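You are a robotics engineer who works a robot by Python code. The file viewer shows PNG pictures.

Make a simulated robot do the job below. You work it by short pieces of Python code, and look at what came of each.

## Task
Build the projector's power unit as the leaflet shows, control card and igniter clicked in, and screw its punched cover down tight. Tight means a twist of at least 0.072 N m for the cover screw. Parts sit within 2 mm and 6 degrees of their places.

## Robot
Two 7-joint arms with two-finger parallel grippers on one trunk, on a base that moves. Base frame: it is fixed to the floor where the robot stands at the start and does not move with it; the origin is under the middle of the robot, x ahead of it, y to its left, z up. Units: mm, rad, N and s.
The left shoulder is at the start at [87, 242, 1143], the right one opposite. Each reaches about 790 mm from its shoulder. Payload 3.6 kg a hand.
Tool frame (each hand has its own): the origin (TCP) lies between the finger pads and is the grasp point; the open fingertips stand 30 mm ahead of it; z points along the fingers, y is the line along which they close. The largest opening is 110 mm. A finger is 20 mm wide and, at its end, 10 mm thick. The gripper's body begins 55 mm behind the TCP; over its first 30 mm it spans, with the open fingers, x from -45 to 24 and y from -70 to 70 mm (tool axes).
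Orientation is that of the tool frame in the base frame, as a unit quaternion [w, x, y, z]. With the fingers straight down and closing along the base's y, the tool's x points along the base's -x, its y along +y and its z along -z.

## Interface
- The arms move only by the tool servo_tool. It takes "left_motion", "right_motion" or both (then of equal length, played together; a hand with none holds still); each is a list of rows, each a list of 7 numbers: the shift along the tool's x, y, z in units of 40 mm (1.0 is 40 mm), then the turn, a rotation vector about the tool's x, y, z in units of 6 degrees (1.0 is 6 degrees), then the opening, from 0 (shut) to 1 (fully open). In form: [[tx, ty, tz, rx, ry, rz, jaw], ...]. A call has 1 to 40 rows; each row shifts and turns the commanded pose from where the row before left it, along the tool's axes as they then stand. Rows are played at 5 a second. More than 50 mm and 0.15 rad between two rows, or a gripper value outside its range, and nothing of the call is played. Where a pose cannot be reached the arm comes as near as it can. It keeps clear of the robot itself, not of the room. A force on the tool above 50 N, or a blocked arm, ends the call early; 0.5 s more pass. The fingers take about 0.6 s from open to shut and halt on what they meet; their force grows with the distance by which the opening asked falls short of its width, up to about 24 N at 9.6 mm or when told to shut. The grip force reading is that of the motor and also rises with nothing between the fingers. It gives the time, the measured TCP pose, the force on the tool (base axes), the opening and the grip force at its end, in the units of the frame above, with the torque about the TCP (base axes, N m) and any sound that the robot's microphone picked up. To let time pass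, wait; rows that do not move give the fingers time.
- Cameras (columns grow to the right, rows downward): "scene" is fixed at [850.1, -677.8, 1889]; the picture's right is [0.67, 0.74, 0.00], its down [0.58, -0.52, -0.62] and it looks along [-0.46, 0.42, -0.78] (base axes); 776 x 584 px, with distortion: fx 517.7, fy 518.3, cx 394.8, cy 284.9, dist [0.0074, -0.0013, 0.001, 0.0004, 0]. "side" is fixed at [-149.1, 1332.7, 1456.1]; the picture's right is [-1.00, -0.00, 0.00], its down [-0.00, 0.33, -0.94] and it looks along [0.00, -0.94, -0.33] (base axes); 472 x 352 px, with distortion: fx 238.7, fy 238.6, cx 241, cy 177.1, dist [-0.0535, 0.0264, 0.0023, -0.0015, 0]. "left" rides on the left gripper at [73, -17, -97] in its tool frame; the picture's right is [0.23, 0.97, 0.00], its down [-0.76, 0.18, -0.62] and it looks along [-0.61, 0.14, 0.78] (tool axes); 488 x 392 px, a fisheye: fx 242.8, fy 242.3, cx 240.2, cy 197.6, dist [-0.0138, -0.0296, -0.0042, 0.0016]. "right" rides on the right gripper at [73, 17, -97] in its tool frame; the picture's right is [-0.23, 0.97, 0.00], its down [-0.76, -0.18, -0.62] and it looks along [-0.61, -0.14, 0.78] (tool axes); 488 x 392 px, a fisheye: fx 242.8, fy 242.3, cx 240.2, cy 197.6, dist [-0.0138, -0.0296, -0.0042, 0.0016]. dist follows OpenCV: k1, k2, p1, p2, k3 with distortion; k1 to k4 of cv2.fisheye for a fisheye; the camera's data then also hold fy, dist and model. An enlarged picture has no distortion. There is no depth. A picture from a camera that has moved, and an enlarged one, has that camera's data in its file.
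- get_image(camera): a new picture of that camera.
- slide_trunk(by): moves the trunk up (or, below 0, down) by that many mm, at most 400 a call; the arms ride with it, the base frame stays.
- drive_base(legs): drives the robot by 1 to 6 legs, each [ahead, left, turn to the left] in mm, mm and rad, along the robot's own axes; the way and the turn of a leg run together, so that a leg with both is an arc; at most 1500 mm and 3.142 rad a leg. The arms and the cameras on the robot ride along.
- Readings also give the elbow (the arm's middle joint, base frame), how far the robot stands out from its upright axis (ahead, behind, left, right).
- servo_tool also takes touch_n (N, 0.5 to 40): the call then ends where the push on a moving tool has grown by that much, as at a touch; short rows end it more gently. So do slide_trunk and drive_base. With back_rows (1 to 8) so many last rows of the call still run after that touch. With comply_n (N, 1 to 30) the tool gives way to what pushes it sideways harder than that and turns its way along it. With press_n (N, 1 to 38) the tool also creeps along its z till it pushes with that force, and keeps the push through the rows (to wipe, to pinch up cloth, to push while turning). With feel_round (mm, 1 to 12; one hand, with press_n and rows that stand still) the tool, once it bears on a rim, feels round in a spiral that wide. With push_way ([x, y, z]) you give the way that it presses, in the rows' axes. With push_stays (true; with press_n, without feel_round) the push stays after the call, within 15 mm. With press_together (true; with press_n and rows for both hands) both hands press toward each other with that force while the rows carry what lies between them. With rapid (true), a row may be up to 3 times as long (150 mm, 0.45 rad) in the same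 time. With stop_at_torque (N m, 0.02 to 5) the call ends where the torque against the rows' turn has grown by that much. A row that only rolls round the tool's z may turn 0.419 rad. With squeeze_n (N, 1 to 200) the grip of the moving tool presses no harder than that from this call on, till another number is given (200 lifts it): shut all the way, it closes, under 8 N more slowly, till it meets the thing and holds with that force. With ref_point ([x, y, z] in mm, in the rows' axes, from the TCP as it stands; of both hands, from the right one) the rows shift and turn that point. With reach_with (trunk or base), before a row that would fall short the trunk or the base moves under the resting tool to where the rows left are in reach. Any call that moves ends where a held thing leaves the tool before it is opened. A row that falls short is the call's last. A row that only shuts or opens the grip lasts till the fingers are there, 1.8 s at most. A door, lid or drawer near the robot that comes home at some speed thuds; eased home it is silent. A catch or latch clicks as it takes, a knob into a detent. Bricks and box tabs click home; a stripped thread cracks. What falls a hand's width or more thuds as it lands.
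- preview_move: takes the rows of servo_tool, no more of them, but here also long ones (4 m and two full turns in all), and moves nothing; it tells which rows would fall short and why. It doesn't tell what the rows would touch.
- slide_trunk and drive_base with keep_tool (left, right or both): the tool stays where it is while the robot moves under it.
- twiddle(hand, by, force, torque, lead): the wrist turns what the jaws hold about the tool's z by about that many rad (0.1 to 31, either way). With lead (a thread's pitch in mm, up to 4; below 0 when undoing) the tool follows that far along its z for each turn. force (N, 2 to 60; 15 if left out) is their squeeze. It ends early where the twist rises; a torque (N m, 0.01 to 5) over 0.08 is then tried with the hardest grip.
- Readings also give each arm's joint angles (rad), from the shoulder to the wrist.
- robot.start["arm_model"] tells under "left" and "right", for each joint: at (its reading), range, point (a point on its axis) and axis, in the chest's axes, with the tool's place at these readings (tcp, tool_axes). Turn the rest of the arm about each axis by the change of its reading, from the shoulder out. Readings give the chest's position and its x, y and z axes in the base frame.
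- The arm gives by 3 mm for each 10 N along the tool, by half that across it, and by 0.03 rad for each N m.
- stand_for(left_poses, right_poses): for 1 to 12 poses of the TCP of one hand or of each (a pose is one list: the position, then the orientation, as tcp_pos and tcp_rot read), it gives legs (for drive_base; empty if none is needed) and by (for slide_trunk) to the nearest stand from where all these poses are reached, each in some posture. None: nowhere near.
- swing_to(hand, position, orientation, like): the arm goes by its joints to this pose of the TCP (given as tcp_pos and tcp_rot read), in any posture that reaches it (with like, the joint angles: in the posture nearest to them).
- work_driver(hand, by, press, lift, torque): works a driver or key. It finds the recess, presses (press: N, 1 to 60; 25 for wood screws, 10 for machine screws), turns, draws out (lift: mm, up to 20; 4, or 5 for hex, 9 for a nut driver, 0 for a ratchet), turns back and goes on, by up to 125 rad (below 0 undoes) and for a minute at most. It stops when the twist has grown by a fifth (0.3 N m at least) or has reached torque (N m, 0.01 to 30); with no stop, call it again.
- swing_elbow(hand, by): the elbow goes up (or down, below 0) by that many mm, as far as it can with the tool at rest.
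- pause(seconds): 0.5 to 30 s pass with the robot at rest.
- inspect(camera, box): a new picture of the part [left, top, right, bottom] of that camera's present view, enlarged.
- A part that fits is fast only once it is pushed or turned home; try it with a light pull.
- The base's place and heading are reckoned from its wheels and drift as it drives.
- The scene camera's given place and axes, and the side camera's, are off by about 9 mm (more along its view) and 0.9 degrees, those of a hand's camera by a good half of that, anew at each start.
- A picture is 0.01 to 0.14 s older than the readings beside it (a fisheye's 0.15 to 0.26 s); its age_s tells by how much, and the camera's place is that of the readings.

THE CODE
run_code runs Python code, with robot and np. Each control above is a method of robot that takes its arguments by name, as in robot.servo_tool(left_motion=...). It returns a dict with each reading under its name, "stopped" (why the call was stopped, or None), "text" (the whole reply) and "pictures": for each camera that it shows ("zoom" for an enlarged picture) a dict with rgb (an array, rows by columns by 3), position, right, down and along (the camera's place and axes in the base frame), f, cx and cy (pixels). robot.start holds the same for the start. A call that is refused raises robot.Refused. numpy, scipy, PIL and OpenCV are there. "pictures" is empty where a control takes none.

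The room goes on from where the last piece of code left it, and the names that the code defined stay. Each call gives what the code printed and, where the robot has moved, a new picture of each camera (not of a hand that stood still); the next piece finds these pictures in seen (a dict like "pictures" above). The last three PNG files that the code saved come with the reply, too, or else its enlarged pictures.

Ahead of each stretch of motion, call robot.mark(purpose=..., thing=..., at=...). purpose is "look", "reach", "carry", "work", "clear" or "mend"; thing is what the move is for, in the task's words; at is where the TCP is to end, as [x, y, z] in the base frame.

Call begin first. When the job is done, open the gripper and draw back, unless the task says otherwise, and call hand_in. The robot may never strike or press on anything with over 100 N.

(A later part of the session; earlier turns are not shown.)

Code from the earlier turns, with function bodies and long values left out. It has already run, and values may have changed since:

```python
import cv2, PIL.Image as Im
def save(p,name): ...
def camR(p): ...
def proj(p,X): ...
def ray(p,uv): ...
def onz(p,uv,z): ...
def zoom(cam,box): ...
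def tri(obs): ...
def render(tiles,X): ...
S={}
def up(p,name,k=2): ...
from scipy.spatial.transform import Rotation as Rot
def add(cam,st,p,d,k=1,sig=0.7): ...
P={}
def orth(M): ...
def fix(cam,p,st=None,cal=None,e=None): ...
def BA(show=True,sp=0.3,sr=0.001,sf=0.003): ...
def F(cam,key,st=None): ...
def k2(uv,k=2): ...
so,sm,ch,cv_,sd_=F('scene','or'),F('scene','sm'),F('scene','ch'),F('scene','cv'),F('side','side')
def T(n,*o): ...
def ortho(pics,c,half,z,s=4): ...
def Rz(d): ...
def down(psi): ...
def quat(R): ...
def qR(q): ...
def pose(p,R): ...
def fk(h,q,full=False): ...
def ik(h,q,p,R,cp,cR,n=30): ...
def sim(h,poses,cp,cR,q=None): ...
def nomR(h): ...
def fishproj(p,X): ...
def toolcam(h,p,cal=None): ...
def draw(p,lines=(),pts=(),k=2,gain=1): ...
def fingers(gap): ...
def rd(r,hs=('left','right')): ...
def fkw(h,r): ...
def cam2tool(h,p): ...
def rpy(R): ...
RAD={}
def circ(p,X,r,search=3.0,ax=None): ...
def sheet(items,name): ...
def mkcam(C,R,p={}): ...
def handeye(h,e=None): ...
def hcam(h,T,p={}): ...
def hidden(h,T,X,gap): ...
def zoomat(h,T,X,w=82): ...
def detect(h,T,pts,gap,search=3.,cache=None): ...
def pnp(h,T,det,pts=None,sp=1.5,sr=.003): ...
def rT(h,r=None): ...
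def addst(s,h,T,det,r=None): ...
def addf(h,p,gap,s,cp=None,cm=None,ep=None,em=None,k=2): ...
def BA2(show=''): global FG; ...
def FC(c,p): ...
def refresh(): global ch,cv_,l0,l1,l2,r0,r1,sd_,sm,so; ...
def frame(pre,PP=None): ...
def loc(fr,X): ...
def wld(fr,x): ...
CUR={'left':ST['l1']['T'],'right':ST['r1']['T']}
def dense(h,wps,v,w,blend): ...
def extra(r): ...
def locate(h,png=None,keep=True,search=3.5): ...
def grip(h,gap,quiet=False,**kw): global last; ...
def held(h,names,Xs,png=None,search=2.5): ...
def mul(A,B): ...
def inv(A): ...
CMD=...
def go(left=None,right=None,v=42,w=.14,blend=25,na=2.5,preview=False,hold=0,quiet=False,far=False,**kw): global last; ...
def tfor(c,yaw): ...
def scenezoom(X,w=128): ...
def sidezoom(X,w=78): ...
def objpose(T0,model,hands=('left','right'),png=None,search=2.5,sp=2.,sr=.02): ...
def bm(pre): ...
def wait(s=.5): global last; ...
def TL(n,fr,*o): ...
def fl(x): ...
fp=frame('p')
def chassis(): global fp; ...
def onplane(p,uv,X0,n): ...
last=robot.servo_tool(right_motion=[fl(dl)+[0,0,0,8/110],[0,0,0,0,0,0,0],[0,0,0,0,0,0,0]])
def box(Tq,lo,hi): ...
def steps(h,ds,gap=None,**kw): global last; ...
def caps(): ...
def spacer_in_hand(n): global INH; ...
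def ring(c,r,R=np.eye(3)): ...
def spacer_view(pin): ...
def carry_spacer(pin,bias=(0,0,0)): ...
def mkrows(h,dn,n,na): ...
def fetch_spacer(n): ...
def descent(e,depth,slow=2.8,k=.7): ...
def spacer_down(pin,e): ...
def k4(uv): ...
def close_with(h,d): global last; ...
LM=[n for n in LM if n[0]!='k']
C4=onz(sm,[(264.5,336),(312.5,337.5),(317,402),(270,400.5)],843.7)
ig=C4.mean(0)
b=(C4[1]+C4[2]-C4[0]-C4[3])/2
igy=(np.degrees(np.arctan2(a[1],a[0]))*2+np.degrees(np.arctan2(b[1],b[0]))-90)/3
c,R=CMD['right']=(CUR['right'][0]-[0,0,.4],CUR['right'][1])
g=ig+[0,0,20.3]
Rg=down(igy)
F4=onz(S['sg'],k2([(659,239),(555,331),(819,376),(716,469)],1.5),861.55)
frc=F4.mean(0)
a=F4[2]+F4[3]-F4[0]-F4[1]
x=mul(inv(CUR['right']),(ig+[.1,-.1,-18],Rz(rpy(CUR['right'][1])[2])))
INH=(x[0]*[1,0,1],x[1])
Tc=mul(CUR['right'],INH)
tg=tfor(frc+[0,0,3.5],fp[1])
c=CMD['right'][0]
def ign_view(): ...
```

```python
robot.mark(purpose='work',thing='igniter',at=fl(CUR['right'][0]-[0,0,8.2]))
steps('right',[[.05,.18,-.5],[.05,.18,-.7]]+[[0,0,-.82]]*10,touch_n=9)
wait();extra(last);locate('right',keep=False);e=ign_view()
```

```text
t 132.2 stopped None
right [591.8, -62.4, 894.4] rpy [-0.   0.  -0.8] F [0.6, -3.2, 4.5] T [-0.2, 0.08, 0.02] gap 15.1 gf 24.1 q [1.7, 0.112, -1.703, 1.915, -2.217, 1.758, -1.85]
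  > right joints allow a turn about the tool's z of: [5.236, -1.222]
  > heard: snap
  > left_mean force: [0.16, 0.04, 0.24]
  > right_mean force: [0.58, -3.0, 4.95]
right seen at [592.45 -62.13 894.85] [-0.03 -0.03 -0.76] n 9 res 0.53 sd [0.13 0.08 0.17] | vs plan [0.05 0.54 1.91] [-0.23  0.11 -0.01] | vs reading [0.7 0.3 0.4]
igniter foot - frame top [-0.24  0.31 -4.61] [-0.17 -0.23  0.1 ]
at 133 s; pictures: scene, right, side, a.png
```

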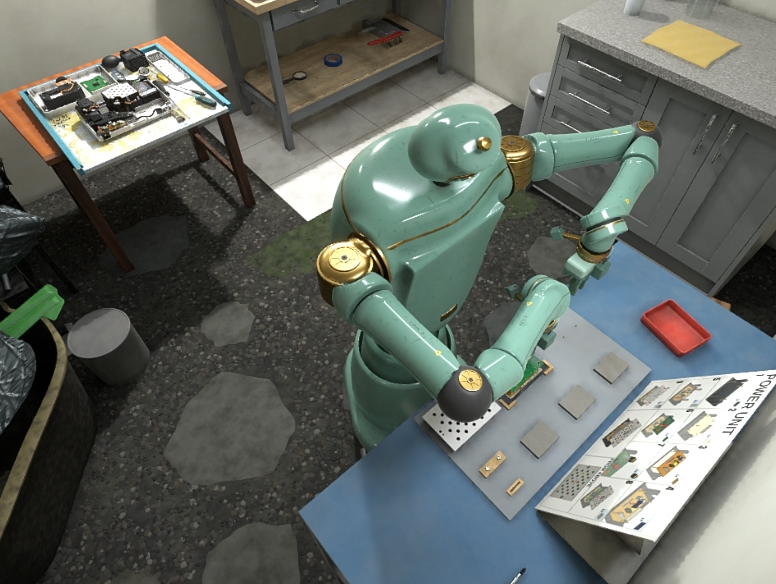

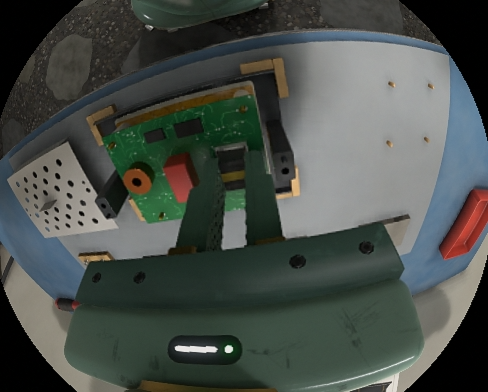

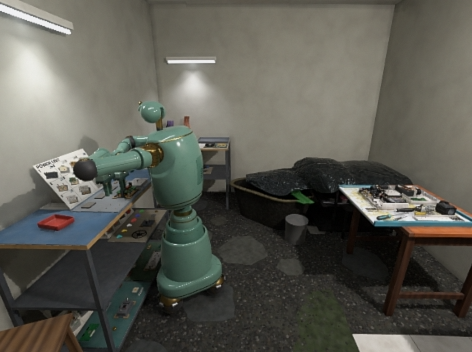

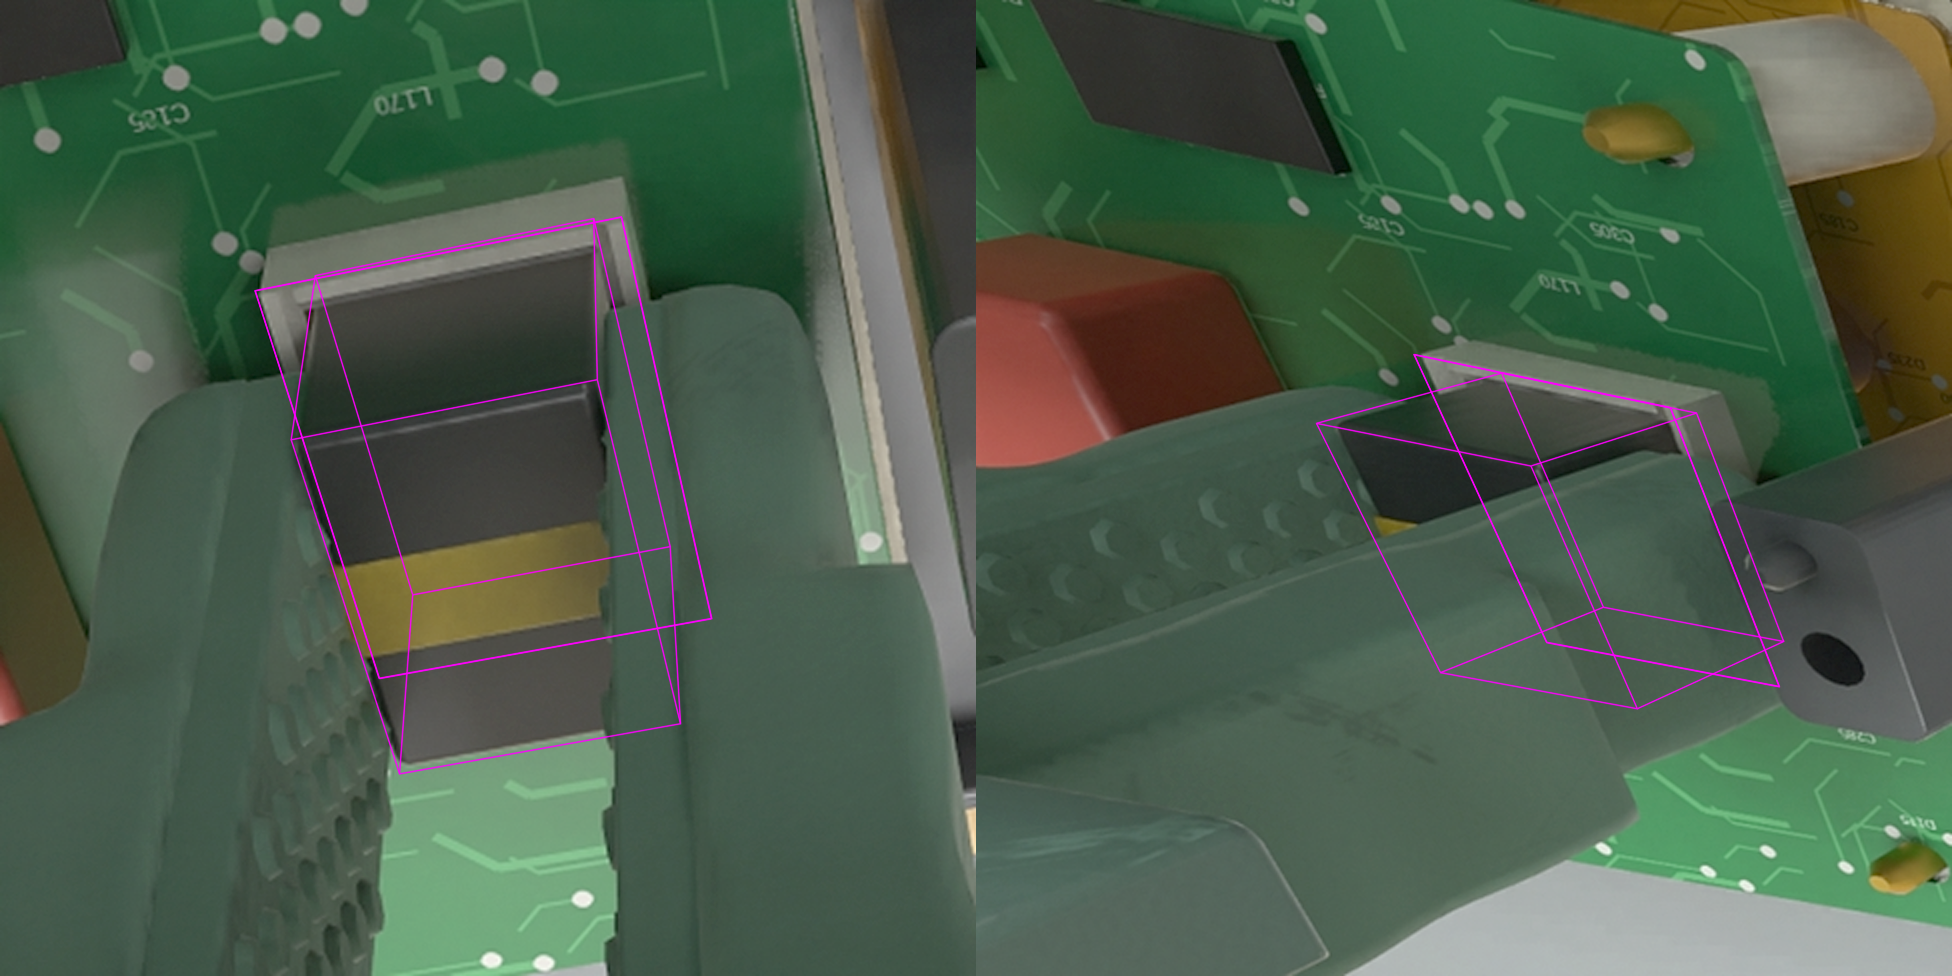

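```python
steps('right',[[0,-.2,-.7],[0,-.2,-.7],[0,0,0],[0,0,0],[0,0,0]])
steps('right',[[0,0,1.5],[0,0,1.5],[0,0,1.2],[0,0,0],[0,0,0],[0,0,0]])
locate('right',keep=False);e=ign_view()
CV=[n for n in LM if n[0] in 'cq'];a=P['cbL']-P['cbR'];fc=((P['cbL']+P['cbR'])/2,np.degrees(np.arctan2(a[1],a[0]))-90)
CM={n:loc(fc,P[n]) for n in CV};print(fc,{n:v.round(2) for n,v in CM.items()},loc(fc,P['ctL']),loc(fc,P['ctR']))
```

```text
t 133.8 stopped None
right [591.8, -62.3, 894.4] rpy [-0.    0.   -0.57] F [-1.1, -1.3, 7.1] T [-0.13, 0.05, -0.02] gap 15.1 gf 24.2 q [1.698, 0.112, -1.703, 1.916, -2.217, 1.756, -1.85]
  > left_mean force: [-0.02, 0.35, 0.04]
  > right_mean force: [-0.44, -1.29, 6.59]
  > right joints allow a turn about the tool's z of: [5.236, -1.222]
t 135.1 stopped None
right [592.3, -62.7, 895.9] rpy [ 0.34 -0.   -0.8 ] F [-1.3, -0.2, -0.9] T [0.03, 0.02, 0.0] gap 15.1 gf 23.8 q [1.702, 0.115, -1.7, 1.92, -2.215, 1.756, -1.848]
  > left_mean force: [0.11, 0.07, 0.07]
  > right_mean force: [-1.06, -0.17, -0.7]
  > right joints allow a turn about the tool's z of: [5.236, -1.222]
right seen at [592.76 -62.32 896.04] [ 0.19 -0.13 -0.76] n 10 res 0.87 sd [0.14 0.08 0.18] | vs plan [ 0.31  0.21 -1.61] [ 0.22 -0.09 -0.  ] | vs reading [0.5 0.4 0.1]
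igniter foot - frame top [ 0.13  0.27 -3.42] [ 0.05 -0.33  0.1 ]
(array([ 588.999, -264.66 ,  848.591]), np.float64(-0.913445891828971)) {'cbL': array([-0.  , 65.01,  0.01]), 'cbR': array([ -0.  , -65.01,  -0.01]), 'csL': array([-8.99, 65.  ,  0.  ]), 'csR': array([  8.99, -65.02,  -0.01]), 'qfL': array([35.99, 47.99,  0.  ]), 'qfR': array([ 35.98, -48.03,  -0.01]), 'qnL': array([-35.97,  48.03,  -0.  ]), 'qnR': array([-36.  , -48.01,  -0.  ])} [ 0.426 12.975 14.341] [ -0.007 -13.071  14.271]
at 135 s; pictures: scene, side, a.png
```

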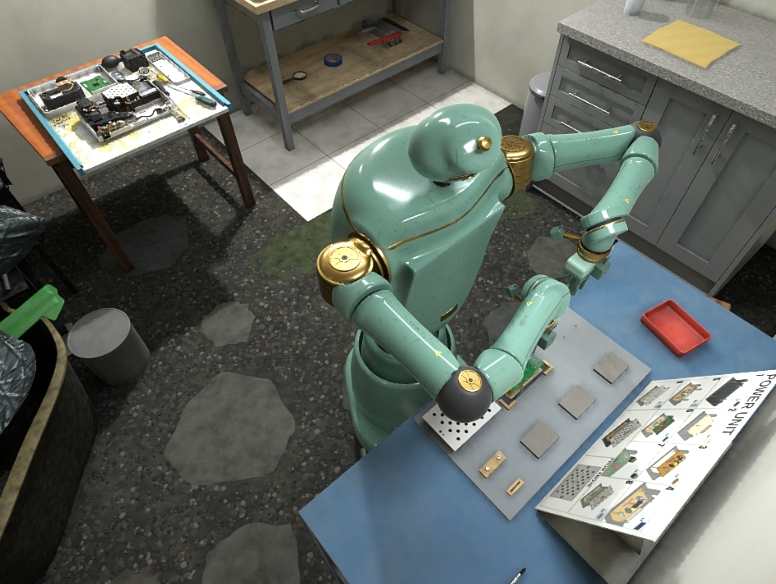

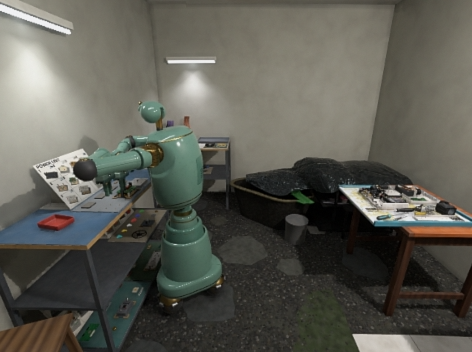

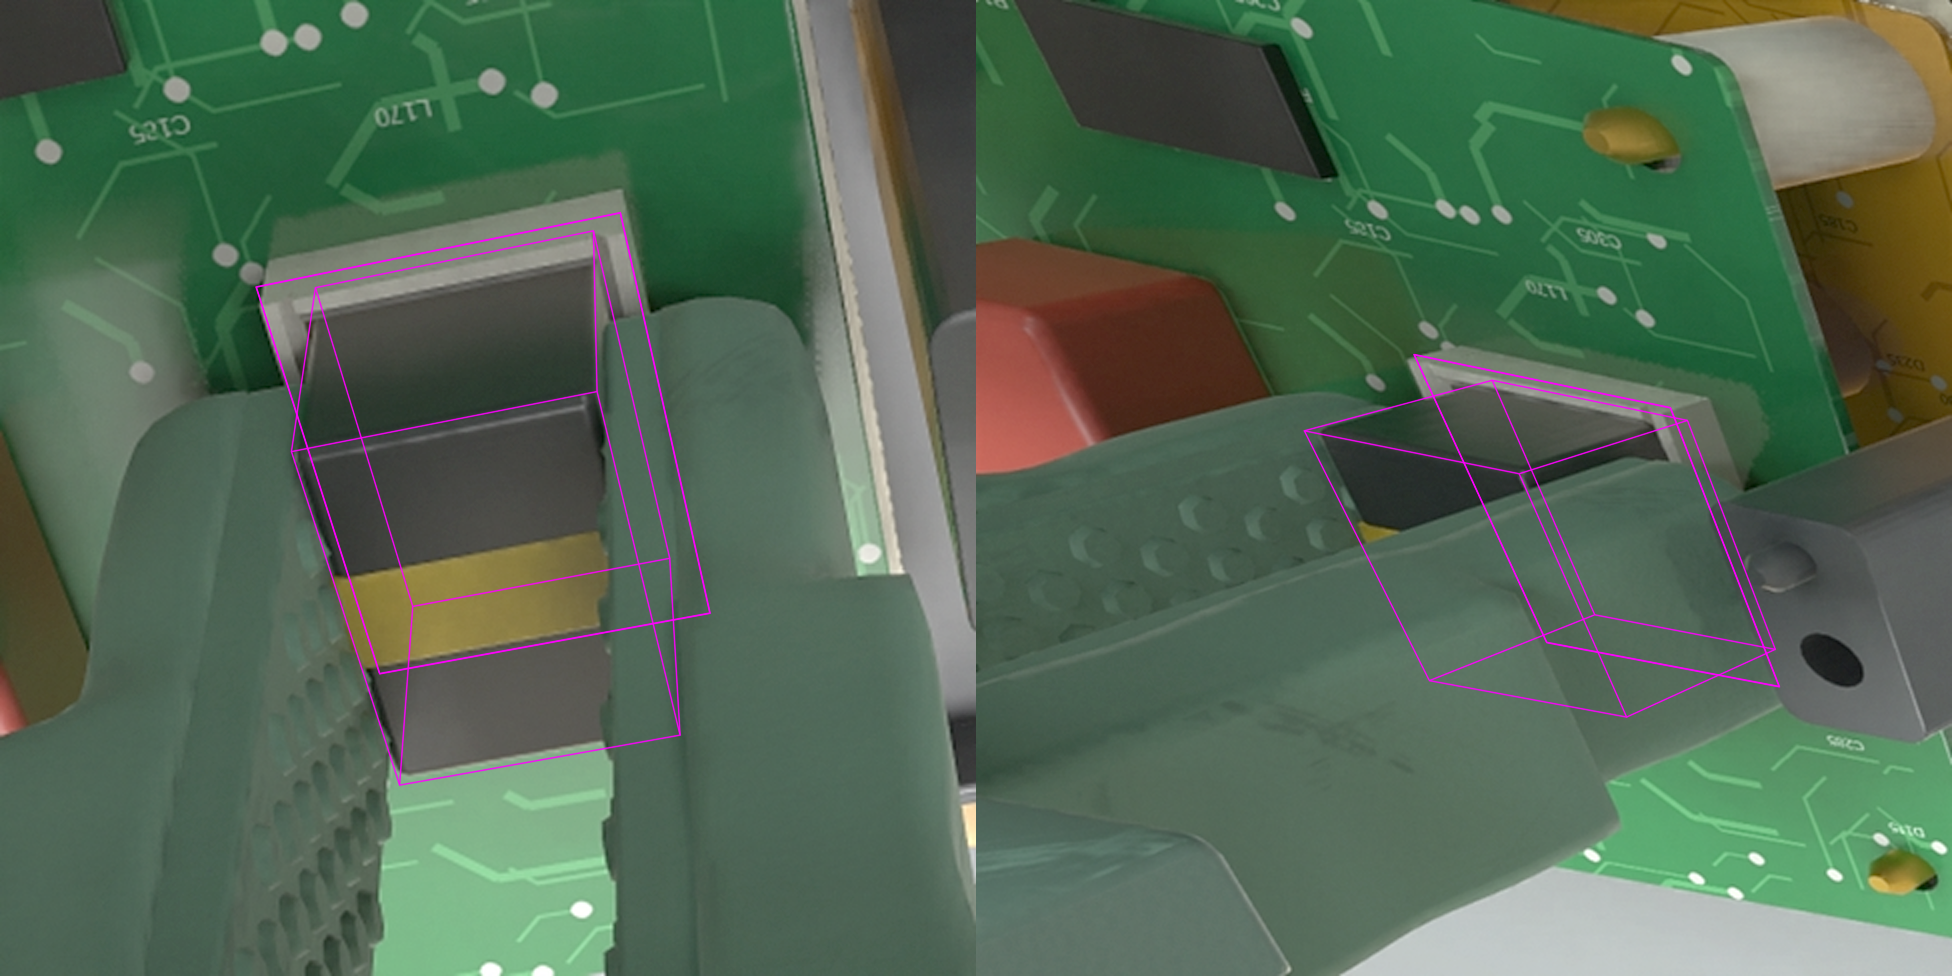

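```python
steps('right',[[0,0,-1.],[0,0,-.8]])
c,R=CMD['right']=(CUR['right'][0]+[0,0,.5],CUR['right'][1])
robot.mark(purpose='clear',thing='igniter',at=fl(c+[0,0,45]))
grip('right',21,quiet=True)
g=wld(fc,[0,0,33.3]);Rg=down(fc[1]-90)
robot.mark(purpose='reach',thing='punched cover',at=fl(g))
go(right=[([c[0],c[1],945],R,21),(g+[0,0,58],Rg,16),(g,Rg,16)],far=True,v=36,blend=22,hold=2,na=3)
chassis();locate('right','b.png',keep=False);locate('left',keep=False)
gb=(wld(fp,[.4,.1,-5.9]),Rz(fp[1]))
save(draw(zoomat('left',CUR['left'],wld(fp,[0,12,-5]),52),box(gb,(-43,-55,0),(43,55,0))+box((frc,Rz(fp[1])),(-11,-8,13.2),(11,8,13.2)),gain=1.3),'a.png')
up(sidezoom(fp[0],30),'c.png',2.5)
```

```text
t 135.7 stopped None
right [592.3, -62.8, 894.0] rpy [ 0.11 -0.12 -0.92] F [0.7, -0.6, 0.9] T [-0.1, 0.04, -0.03] gap 15.1 gf 24.0 q [1.7, 0.115, -1.703, 1.92, -2.217, 1.754, -1.847]
  > right joints allow a turn about the tool's z of: [5.236, -1.222]
t 140.8 stopped None
right [589.7, -266.2, 882.6] rpy [  0.33   0.32 -90.81] F [1.1, 1.1, -0.2] T [0.0, 0.0, -0.03] gap 15.1 gf 0.0 q [1.475, 0.84, -1.538, 2.353, -2.443, 1.913, -0.658]
  > left_mean force: [0.09, 0.1, 0.47]
  > right_mean force: [0.16, -0.24, 0.12]
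  > right joints allow a turn about the tool's z of: [4.014, -2.793]
chassis 2 [591.45 -96.36 862.26] -0.92 moved [-0.24  0.23  0.  ]
right seen at [ 588.93 -265.99  883.09] [  0.27   0.31 -90.81] n 5 res 0.11 sd [0.11 0.07 0.15] | vs plan [-0.06 -1.33  1.2 ] [0.27 0.31 0.1 ] | vs reading [-0.8  0.2  0.5]
left seen at [573.95 134.1  949.66] [-0.07  0.24 -1.15] n 1 res 0.04 sd [0.76 1.   1.15] | vs plan [0.67 0.07 0.37] [-0.06  0.   -0.12] | vs reading [-0.2  0.7 -0.7]
at 141 s; pictures: scene, right, side, b.png, a.png, c.png
```

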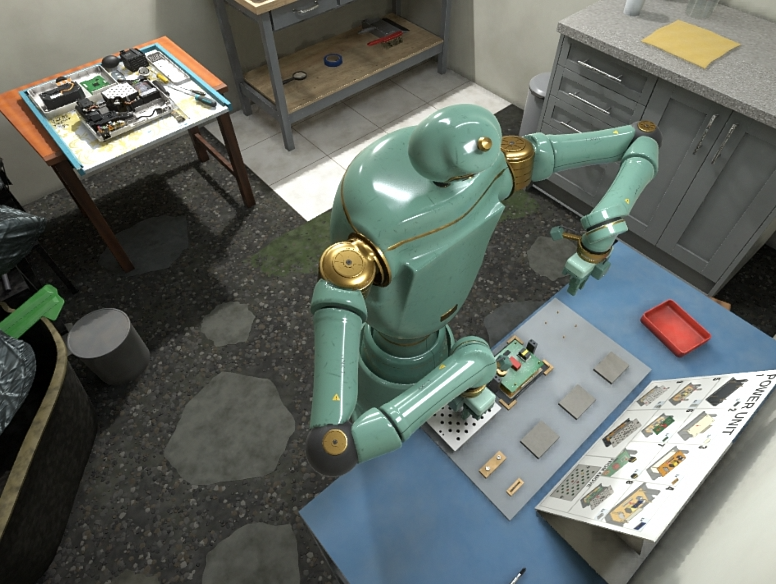

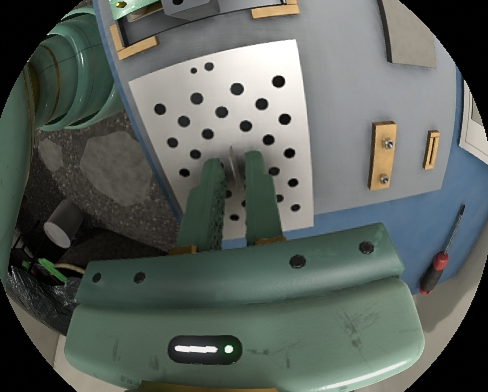

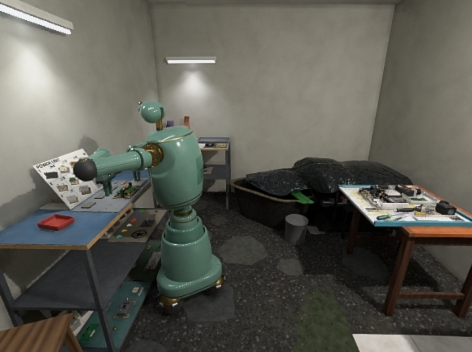

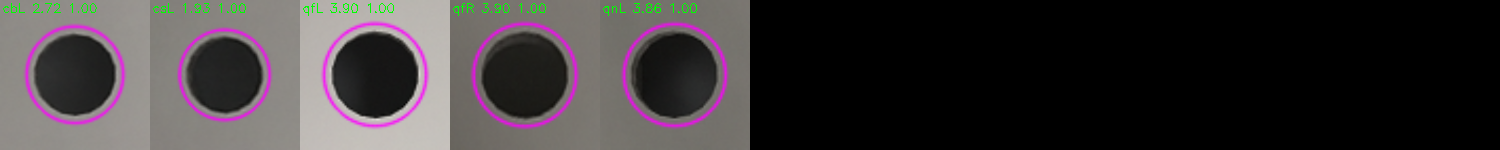

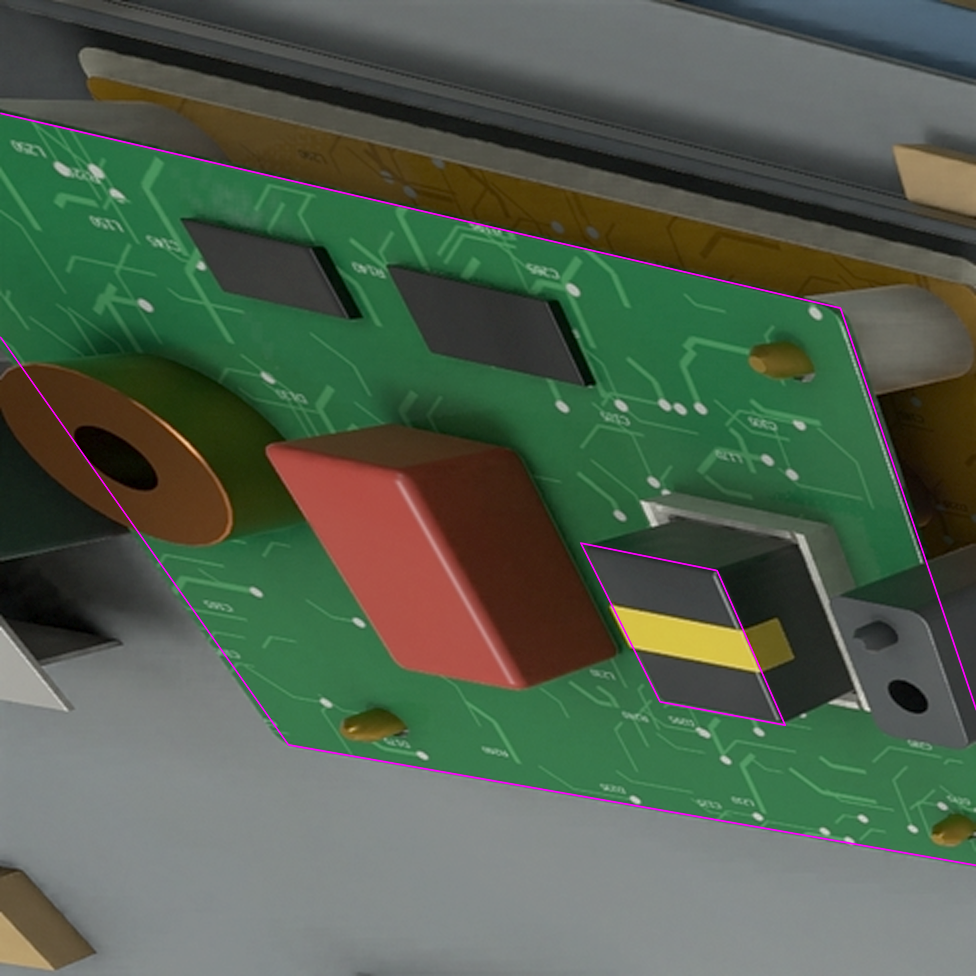

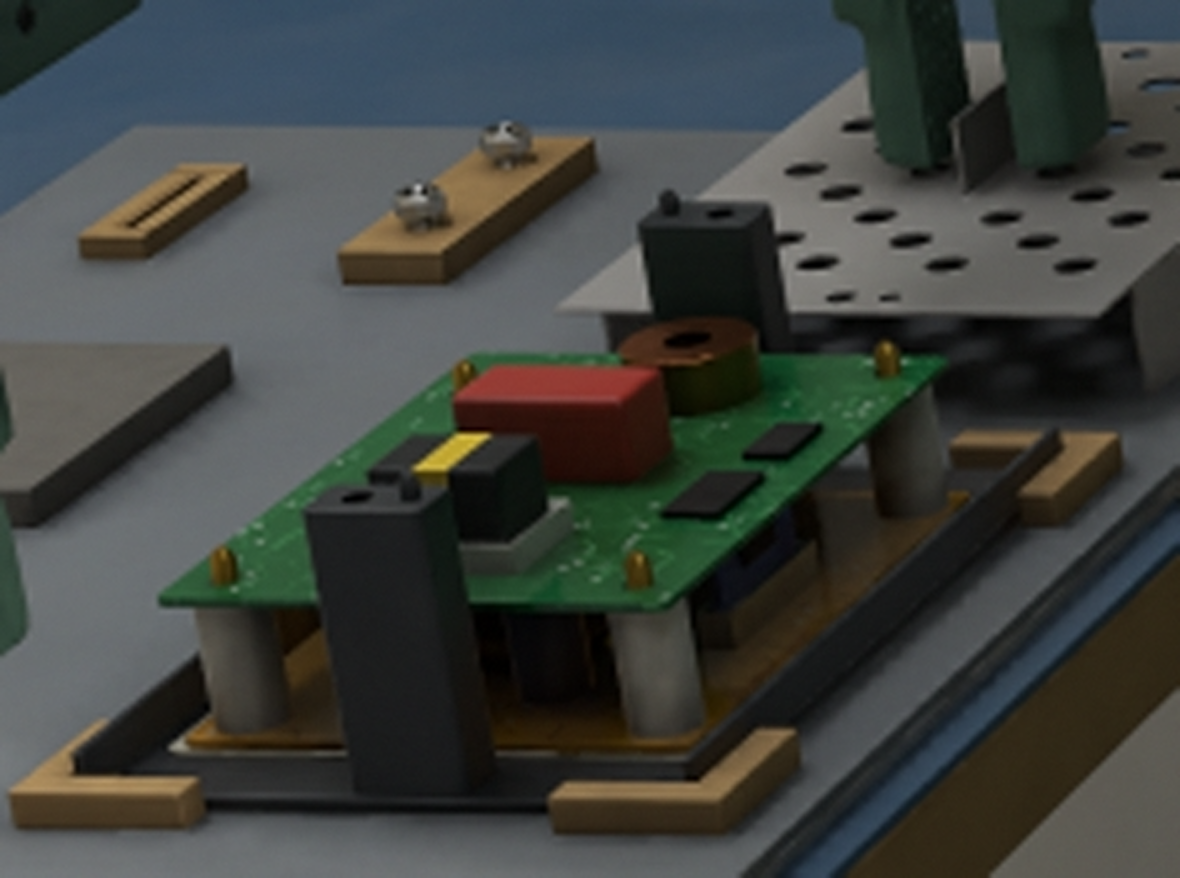

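```python
S['w2']=zoomat('right',CUR['right'],(P['wL']+P['wR'])/2,64);S['d1']=zoomat('right',CUR['right'],np.array([874,-490,835.]),100)
close_with('right',[0,.6,-.8])
LM=[n for n in LM if n not in CV]
To=objpose((fc[0],Rz(fc[1])),CM,hands=('right',),sp=1.5,sr=.01)
INH=mul(inv(CUR['right']),To);print(INH)
cvc=wld(fp,[0.05,-.1,17.36+.8])
tg=tfor(cvc+[0,0,8],fp[1]);print(tg[0],rpy(tg[1]))
robot.mark(purpose='carry',thing='punched cover',at=fl(tg[0]-[0,0,8]))
CMD['right']=((CMD['right'][0]+CUR['right'][0])/2,CMD['right'][1]);c=CMD['right'][0]
go(right=[([c[0],c[1],948],None),([tg[0][0],tg[0][1],948],tg[1]),(tg[0],tg[1])],far=True,v=28,blend=18,na=3.5,hold=3)
CUR['right']=((CUR['right'][0]+rT('right')[0])/2,rT('right')[1])
Tc=mul(CUR['right'],INH)
def cover_view():
    L=[ring(P['hL'],2.4),ring(wld(fp,[-8.95,64.9,17.36+4.3]),.6)]+[ring(Tc[0]+Tc[1]@CM[n],RAD[n],Tc[1]) for n in('cbL','csL')]
    S['cr']=zoomat('right',CUR['right'],P['hL']+[-4,0,5],50);S['cl']=zoomat('left',CUR['left'],P['hL']+[-4,0,3],30)
    save(np.hstack([draw(S['cr'],L,gain=1.6),draw(S['cl'],L,gain=1.6)]),'a.png')
cover_view()
```

```text
t 141.9 stopped None
right [589.0, -264.7, 881.1] rpy [  0.33   0.32 -90.81] F [-1.0, 1.0, 0.7] T [0.01, 0.0, -0.04] gap 0.7 gf 23.9 q [1.471, 0.834, -1.539, 2.349, -2.449, 1.913, -0.654]
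  > left_mean force: [-0.01, -0.18, -0.25]
  > right_mean force: [-0.15, 0.05, 0.54]
  > right joints allow a turn about the tool's z of: [4.014, -2.793]
object in chassis frame [   0.06 -168.73  -12.71] [-0.   -0.06  0.24] n 8 res 0.76 sd [0.05 0.05 0.14] [0.17 0.26 0.05]
(array([ 0.165,  0.047, 32.749]), array([[ 0.002,  1.   ,  0.005],
       [ 1.   , -0.002, -0.006],
       [-0.006,  0.005, -1.   ]]))
[591.653 -96.789 921.168] [  0.28   0.37 -91.05]
t 145.6 stopped None
right [592.4, -96.8, 920.8] rpy [  0.33   0.81 -90.97] F [0.5, 0.5, -0.6] T [-0.05, 0.02, 0.01] gap 0.7 gf 23.7 q [1.562, 0.234, -1.492, 2.032, -2.414, 2.061, -0.463]
  > left_mean force: [-0.16, 0.07, -0.18]
  > right_mean force: [0.13, 0.21, -0.89]
  > right joints allow a turn about the tool's z of: [3.665, -2.793]
at 146 s; pictures: scene, right, side, a.png
```

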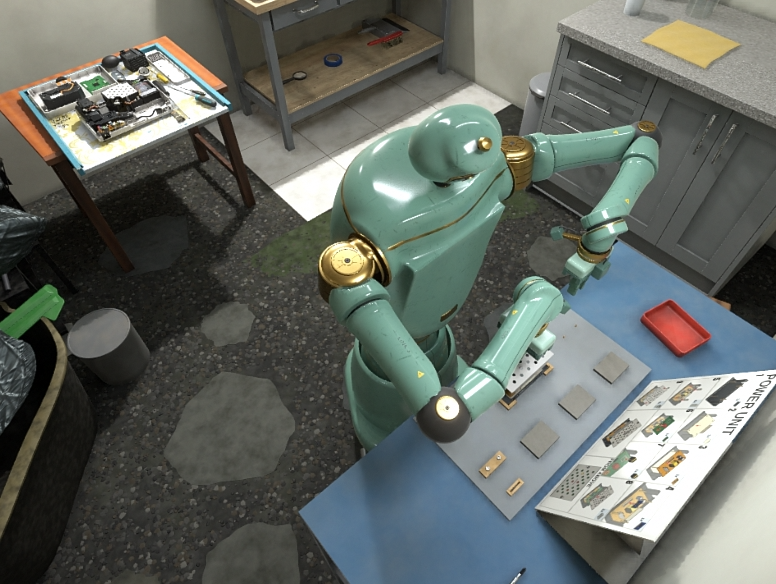

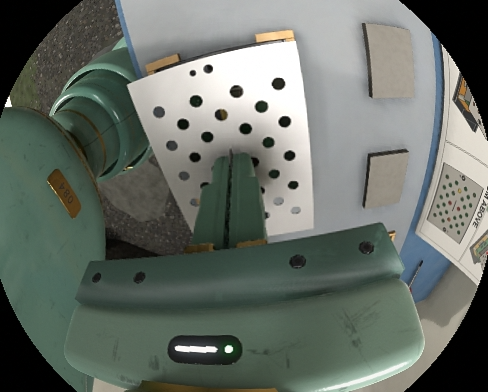

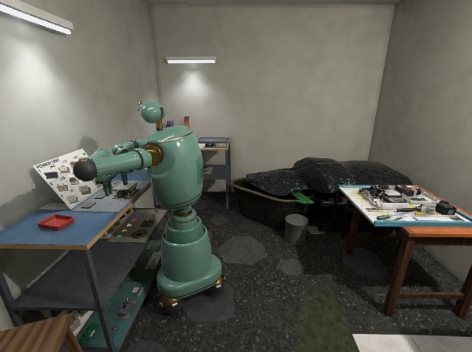

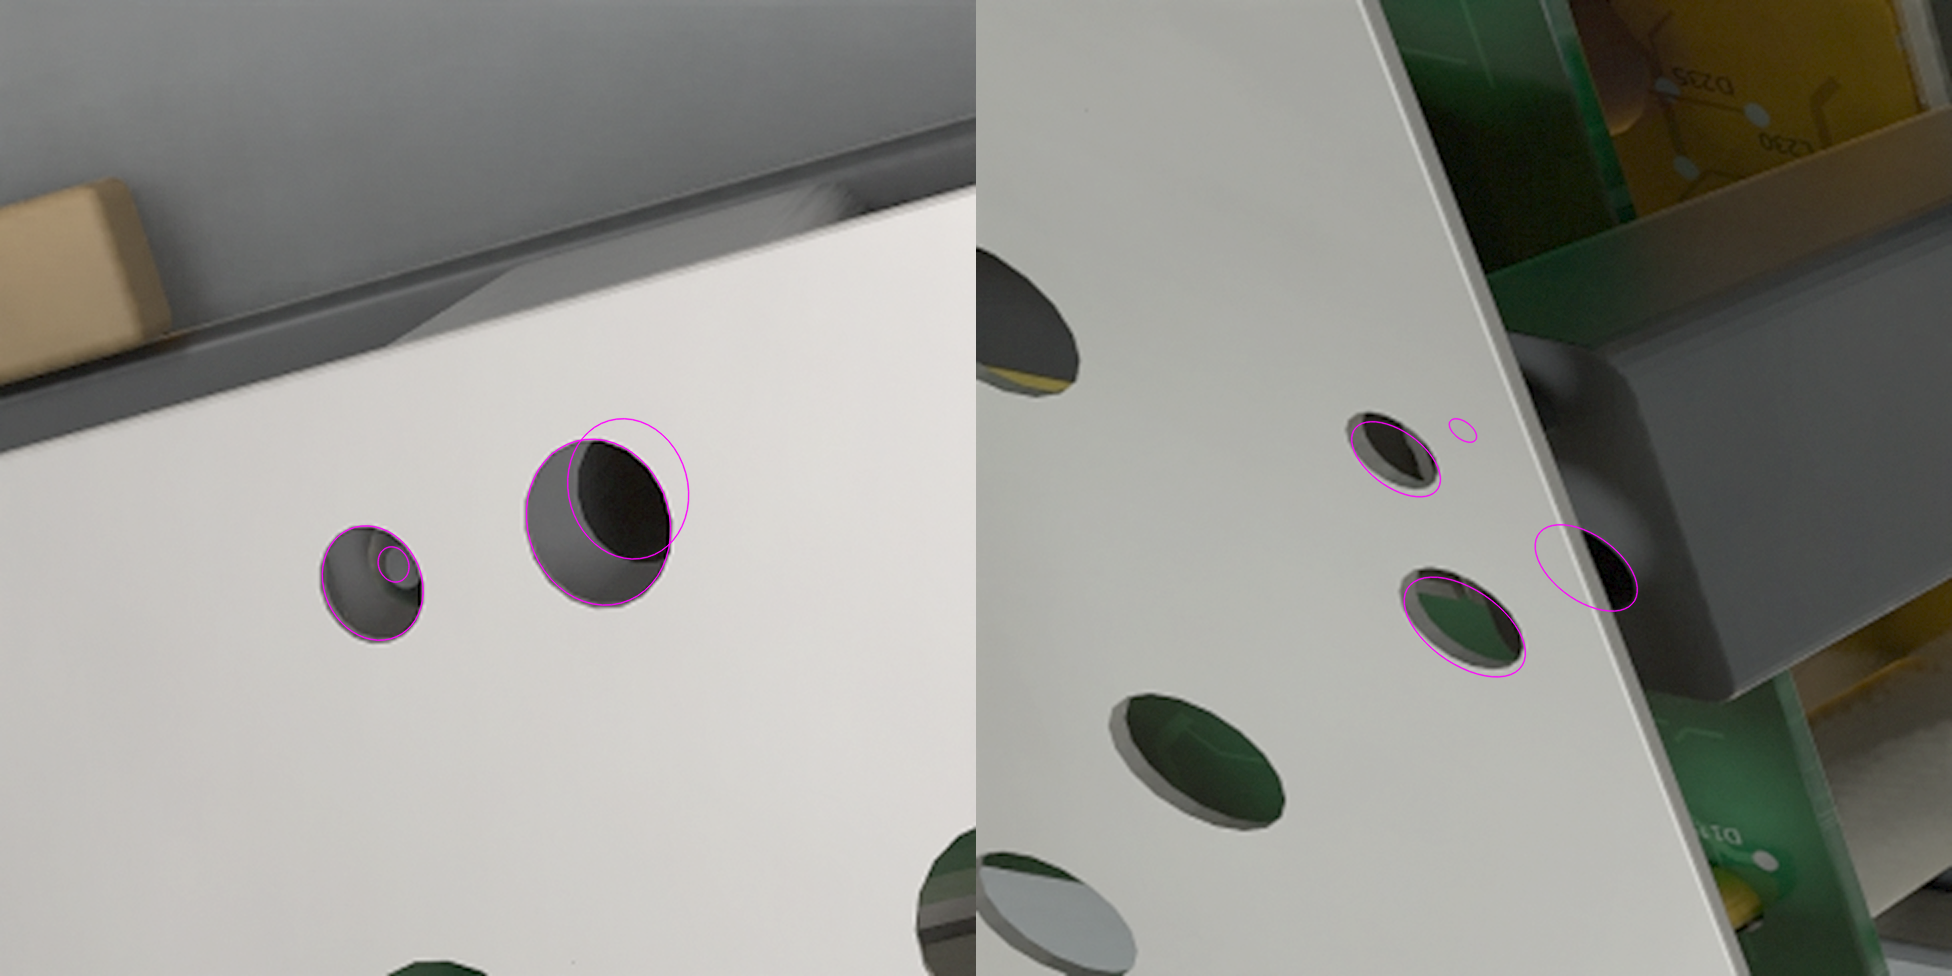

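```python
CM2=dict(CM)
for i,(x,y) in enumerate([(36,24),(36,0),(36,-24),(24,36),(24,-36),(24,12),(24,-12),(12,48),(12,-48),(-12,48),(-12,-48),(-36,0)]): CM2['u%d'%i]=np.array([x,y,0.]);RAD['u%d'%i]=3.87
CUR['right']=(CUR['right'][0]+[-.33,.15,0],CUR['right'][1])
print(loc(fp,mul(CUR['right'],INH)[0]))
To=objpose(mul(CUR['right'],INH),CM2,hands=('right',),png='a.png',sp=1,sr=.004)
```

```text
[-0.162  0.07  25.978]
object in chassis frame [-0.27  0.08 26.01] [0.05 0.72 0.04] n 21 res 0.62 sd [0.03 0.03 0.08] [0.1  0.13 0.04]
at 146 s; pictures: a.png
```

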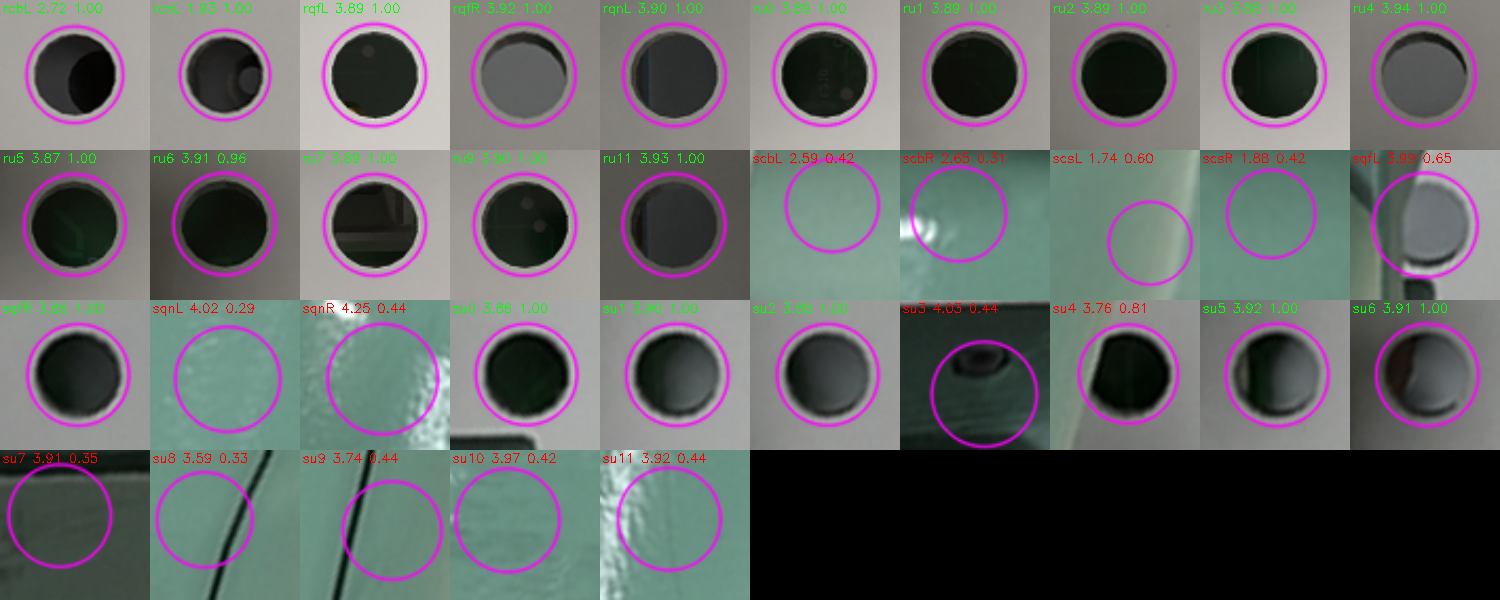

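```python
INH=mul(inv(CUR['right']),To)
steps('right',[[.1,-.1,-.5],[.1,-.1,-.7]]+[[0,0,-.8]]*9,touch_n=6)
wait();extra(last)
CUR['right']=(CUR['right'][0]+[0,0,.6],rT('right')[1]);Tc=mul(CUR['right'],INH);cover_view()
To=objpose(Tc,CM2,hands=('right',),sp=1,sr=.004)
up(sidezoom(fp[0],30),'c.png',2.5)
```

```text
t 148.1 stopped None
right [591.9, -96.5, 914.5] rpy [  0.33   0.81 -90.97] F [-0.8, -0.9, 3.8] T [-0.07, -0.02, -0.01] gap 0.7 gf 24.1 q [1.55, 0.232, -1.506, 2.025, -2.424, 2.049, -0.459]
  > right joints allow a turn about the tool's z of: [3.665, -2.793]
  > left_mean force: [-0.13, -0.03, -0.15]
  > right_mean force: [-0.99, -1.43, 3.56]
object in chassis frame [-0.01  0.02 18.54] [0.15 0.45 0.01] n 21 res 0.89 sd [0.03 0.04 0.08] [0.1  0.13 0.04]
at 149 s; pictures: scene, right, side, a.png, c.png
```

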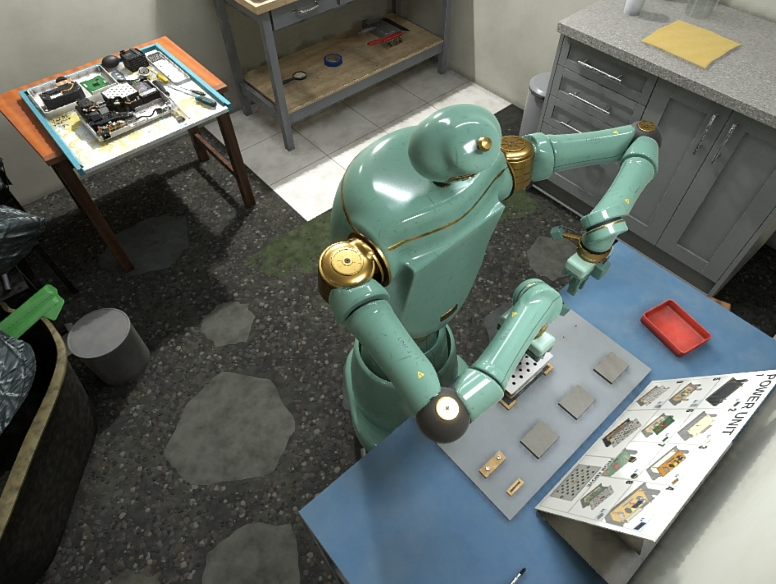

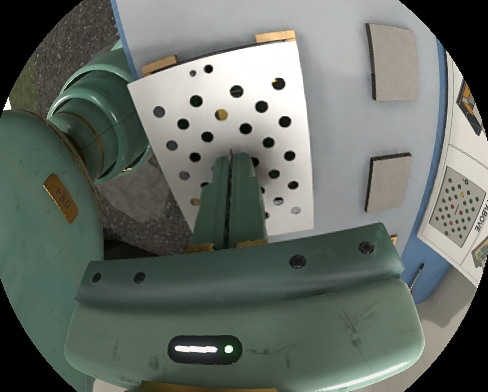

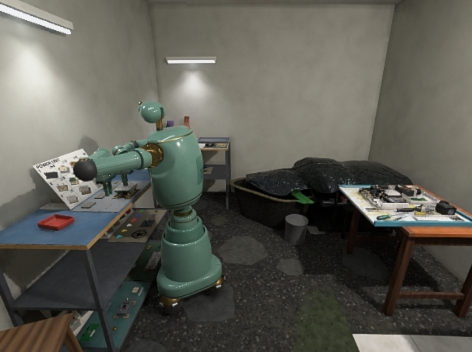

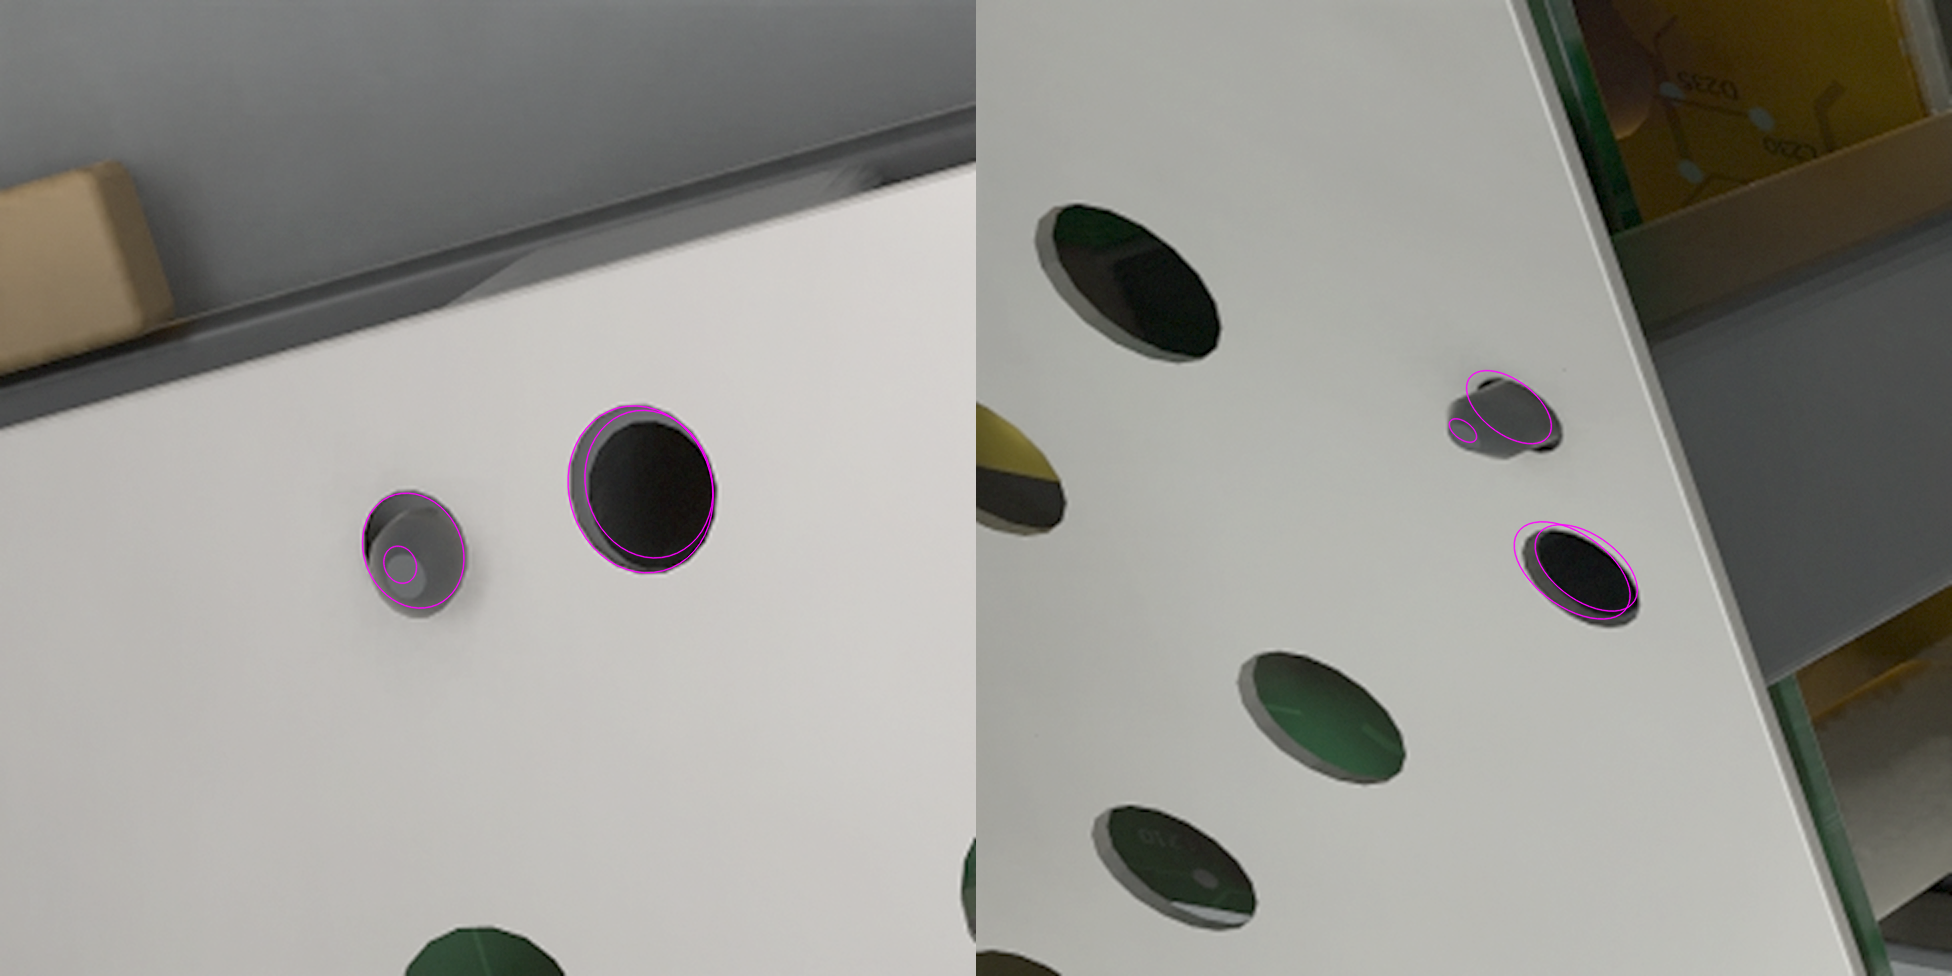

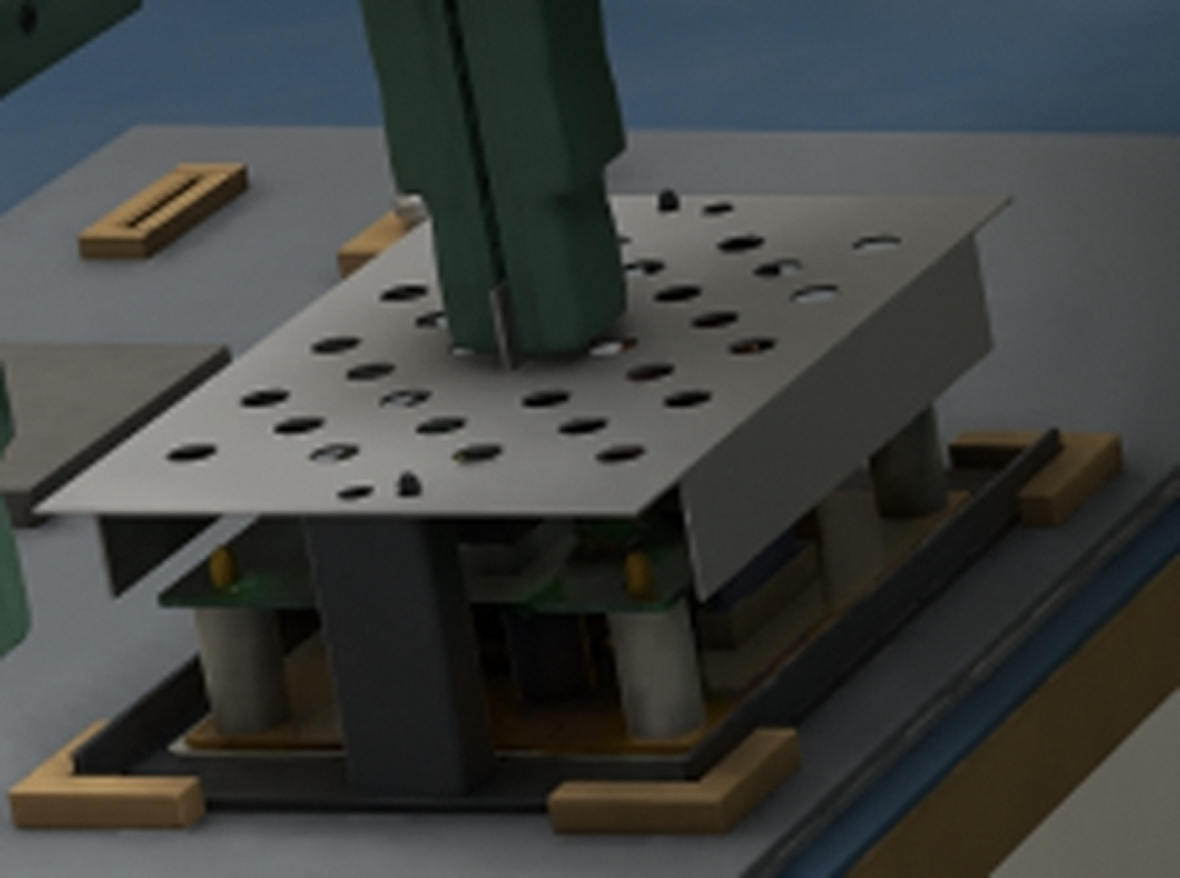

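```python
save(np.hstack([draw(S['w1'],gain=1.2),draw(S['w2'],gain=1.2)]),'a.png');save(draw(S['d1'],gain=1.3),'b.png')
S['ws']=sidezoom((P['wL']+P['wR'])/2,12);S['wc']=scenezoom((P['wL']+P['wR'])/2,32)
save(np.hstack([cv2.resize(S['ws']['rgb'],None,fx=2,fy=2,interpolation=cv2.INTER_CUBIC)[:584],S['wc']['rgb']]),'c.png')
```

```text
at 149 s; pictures: a.png, b.png, c.png
```

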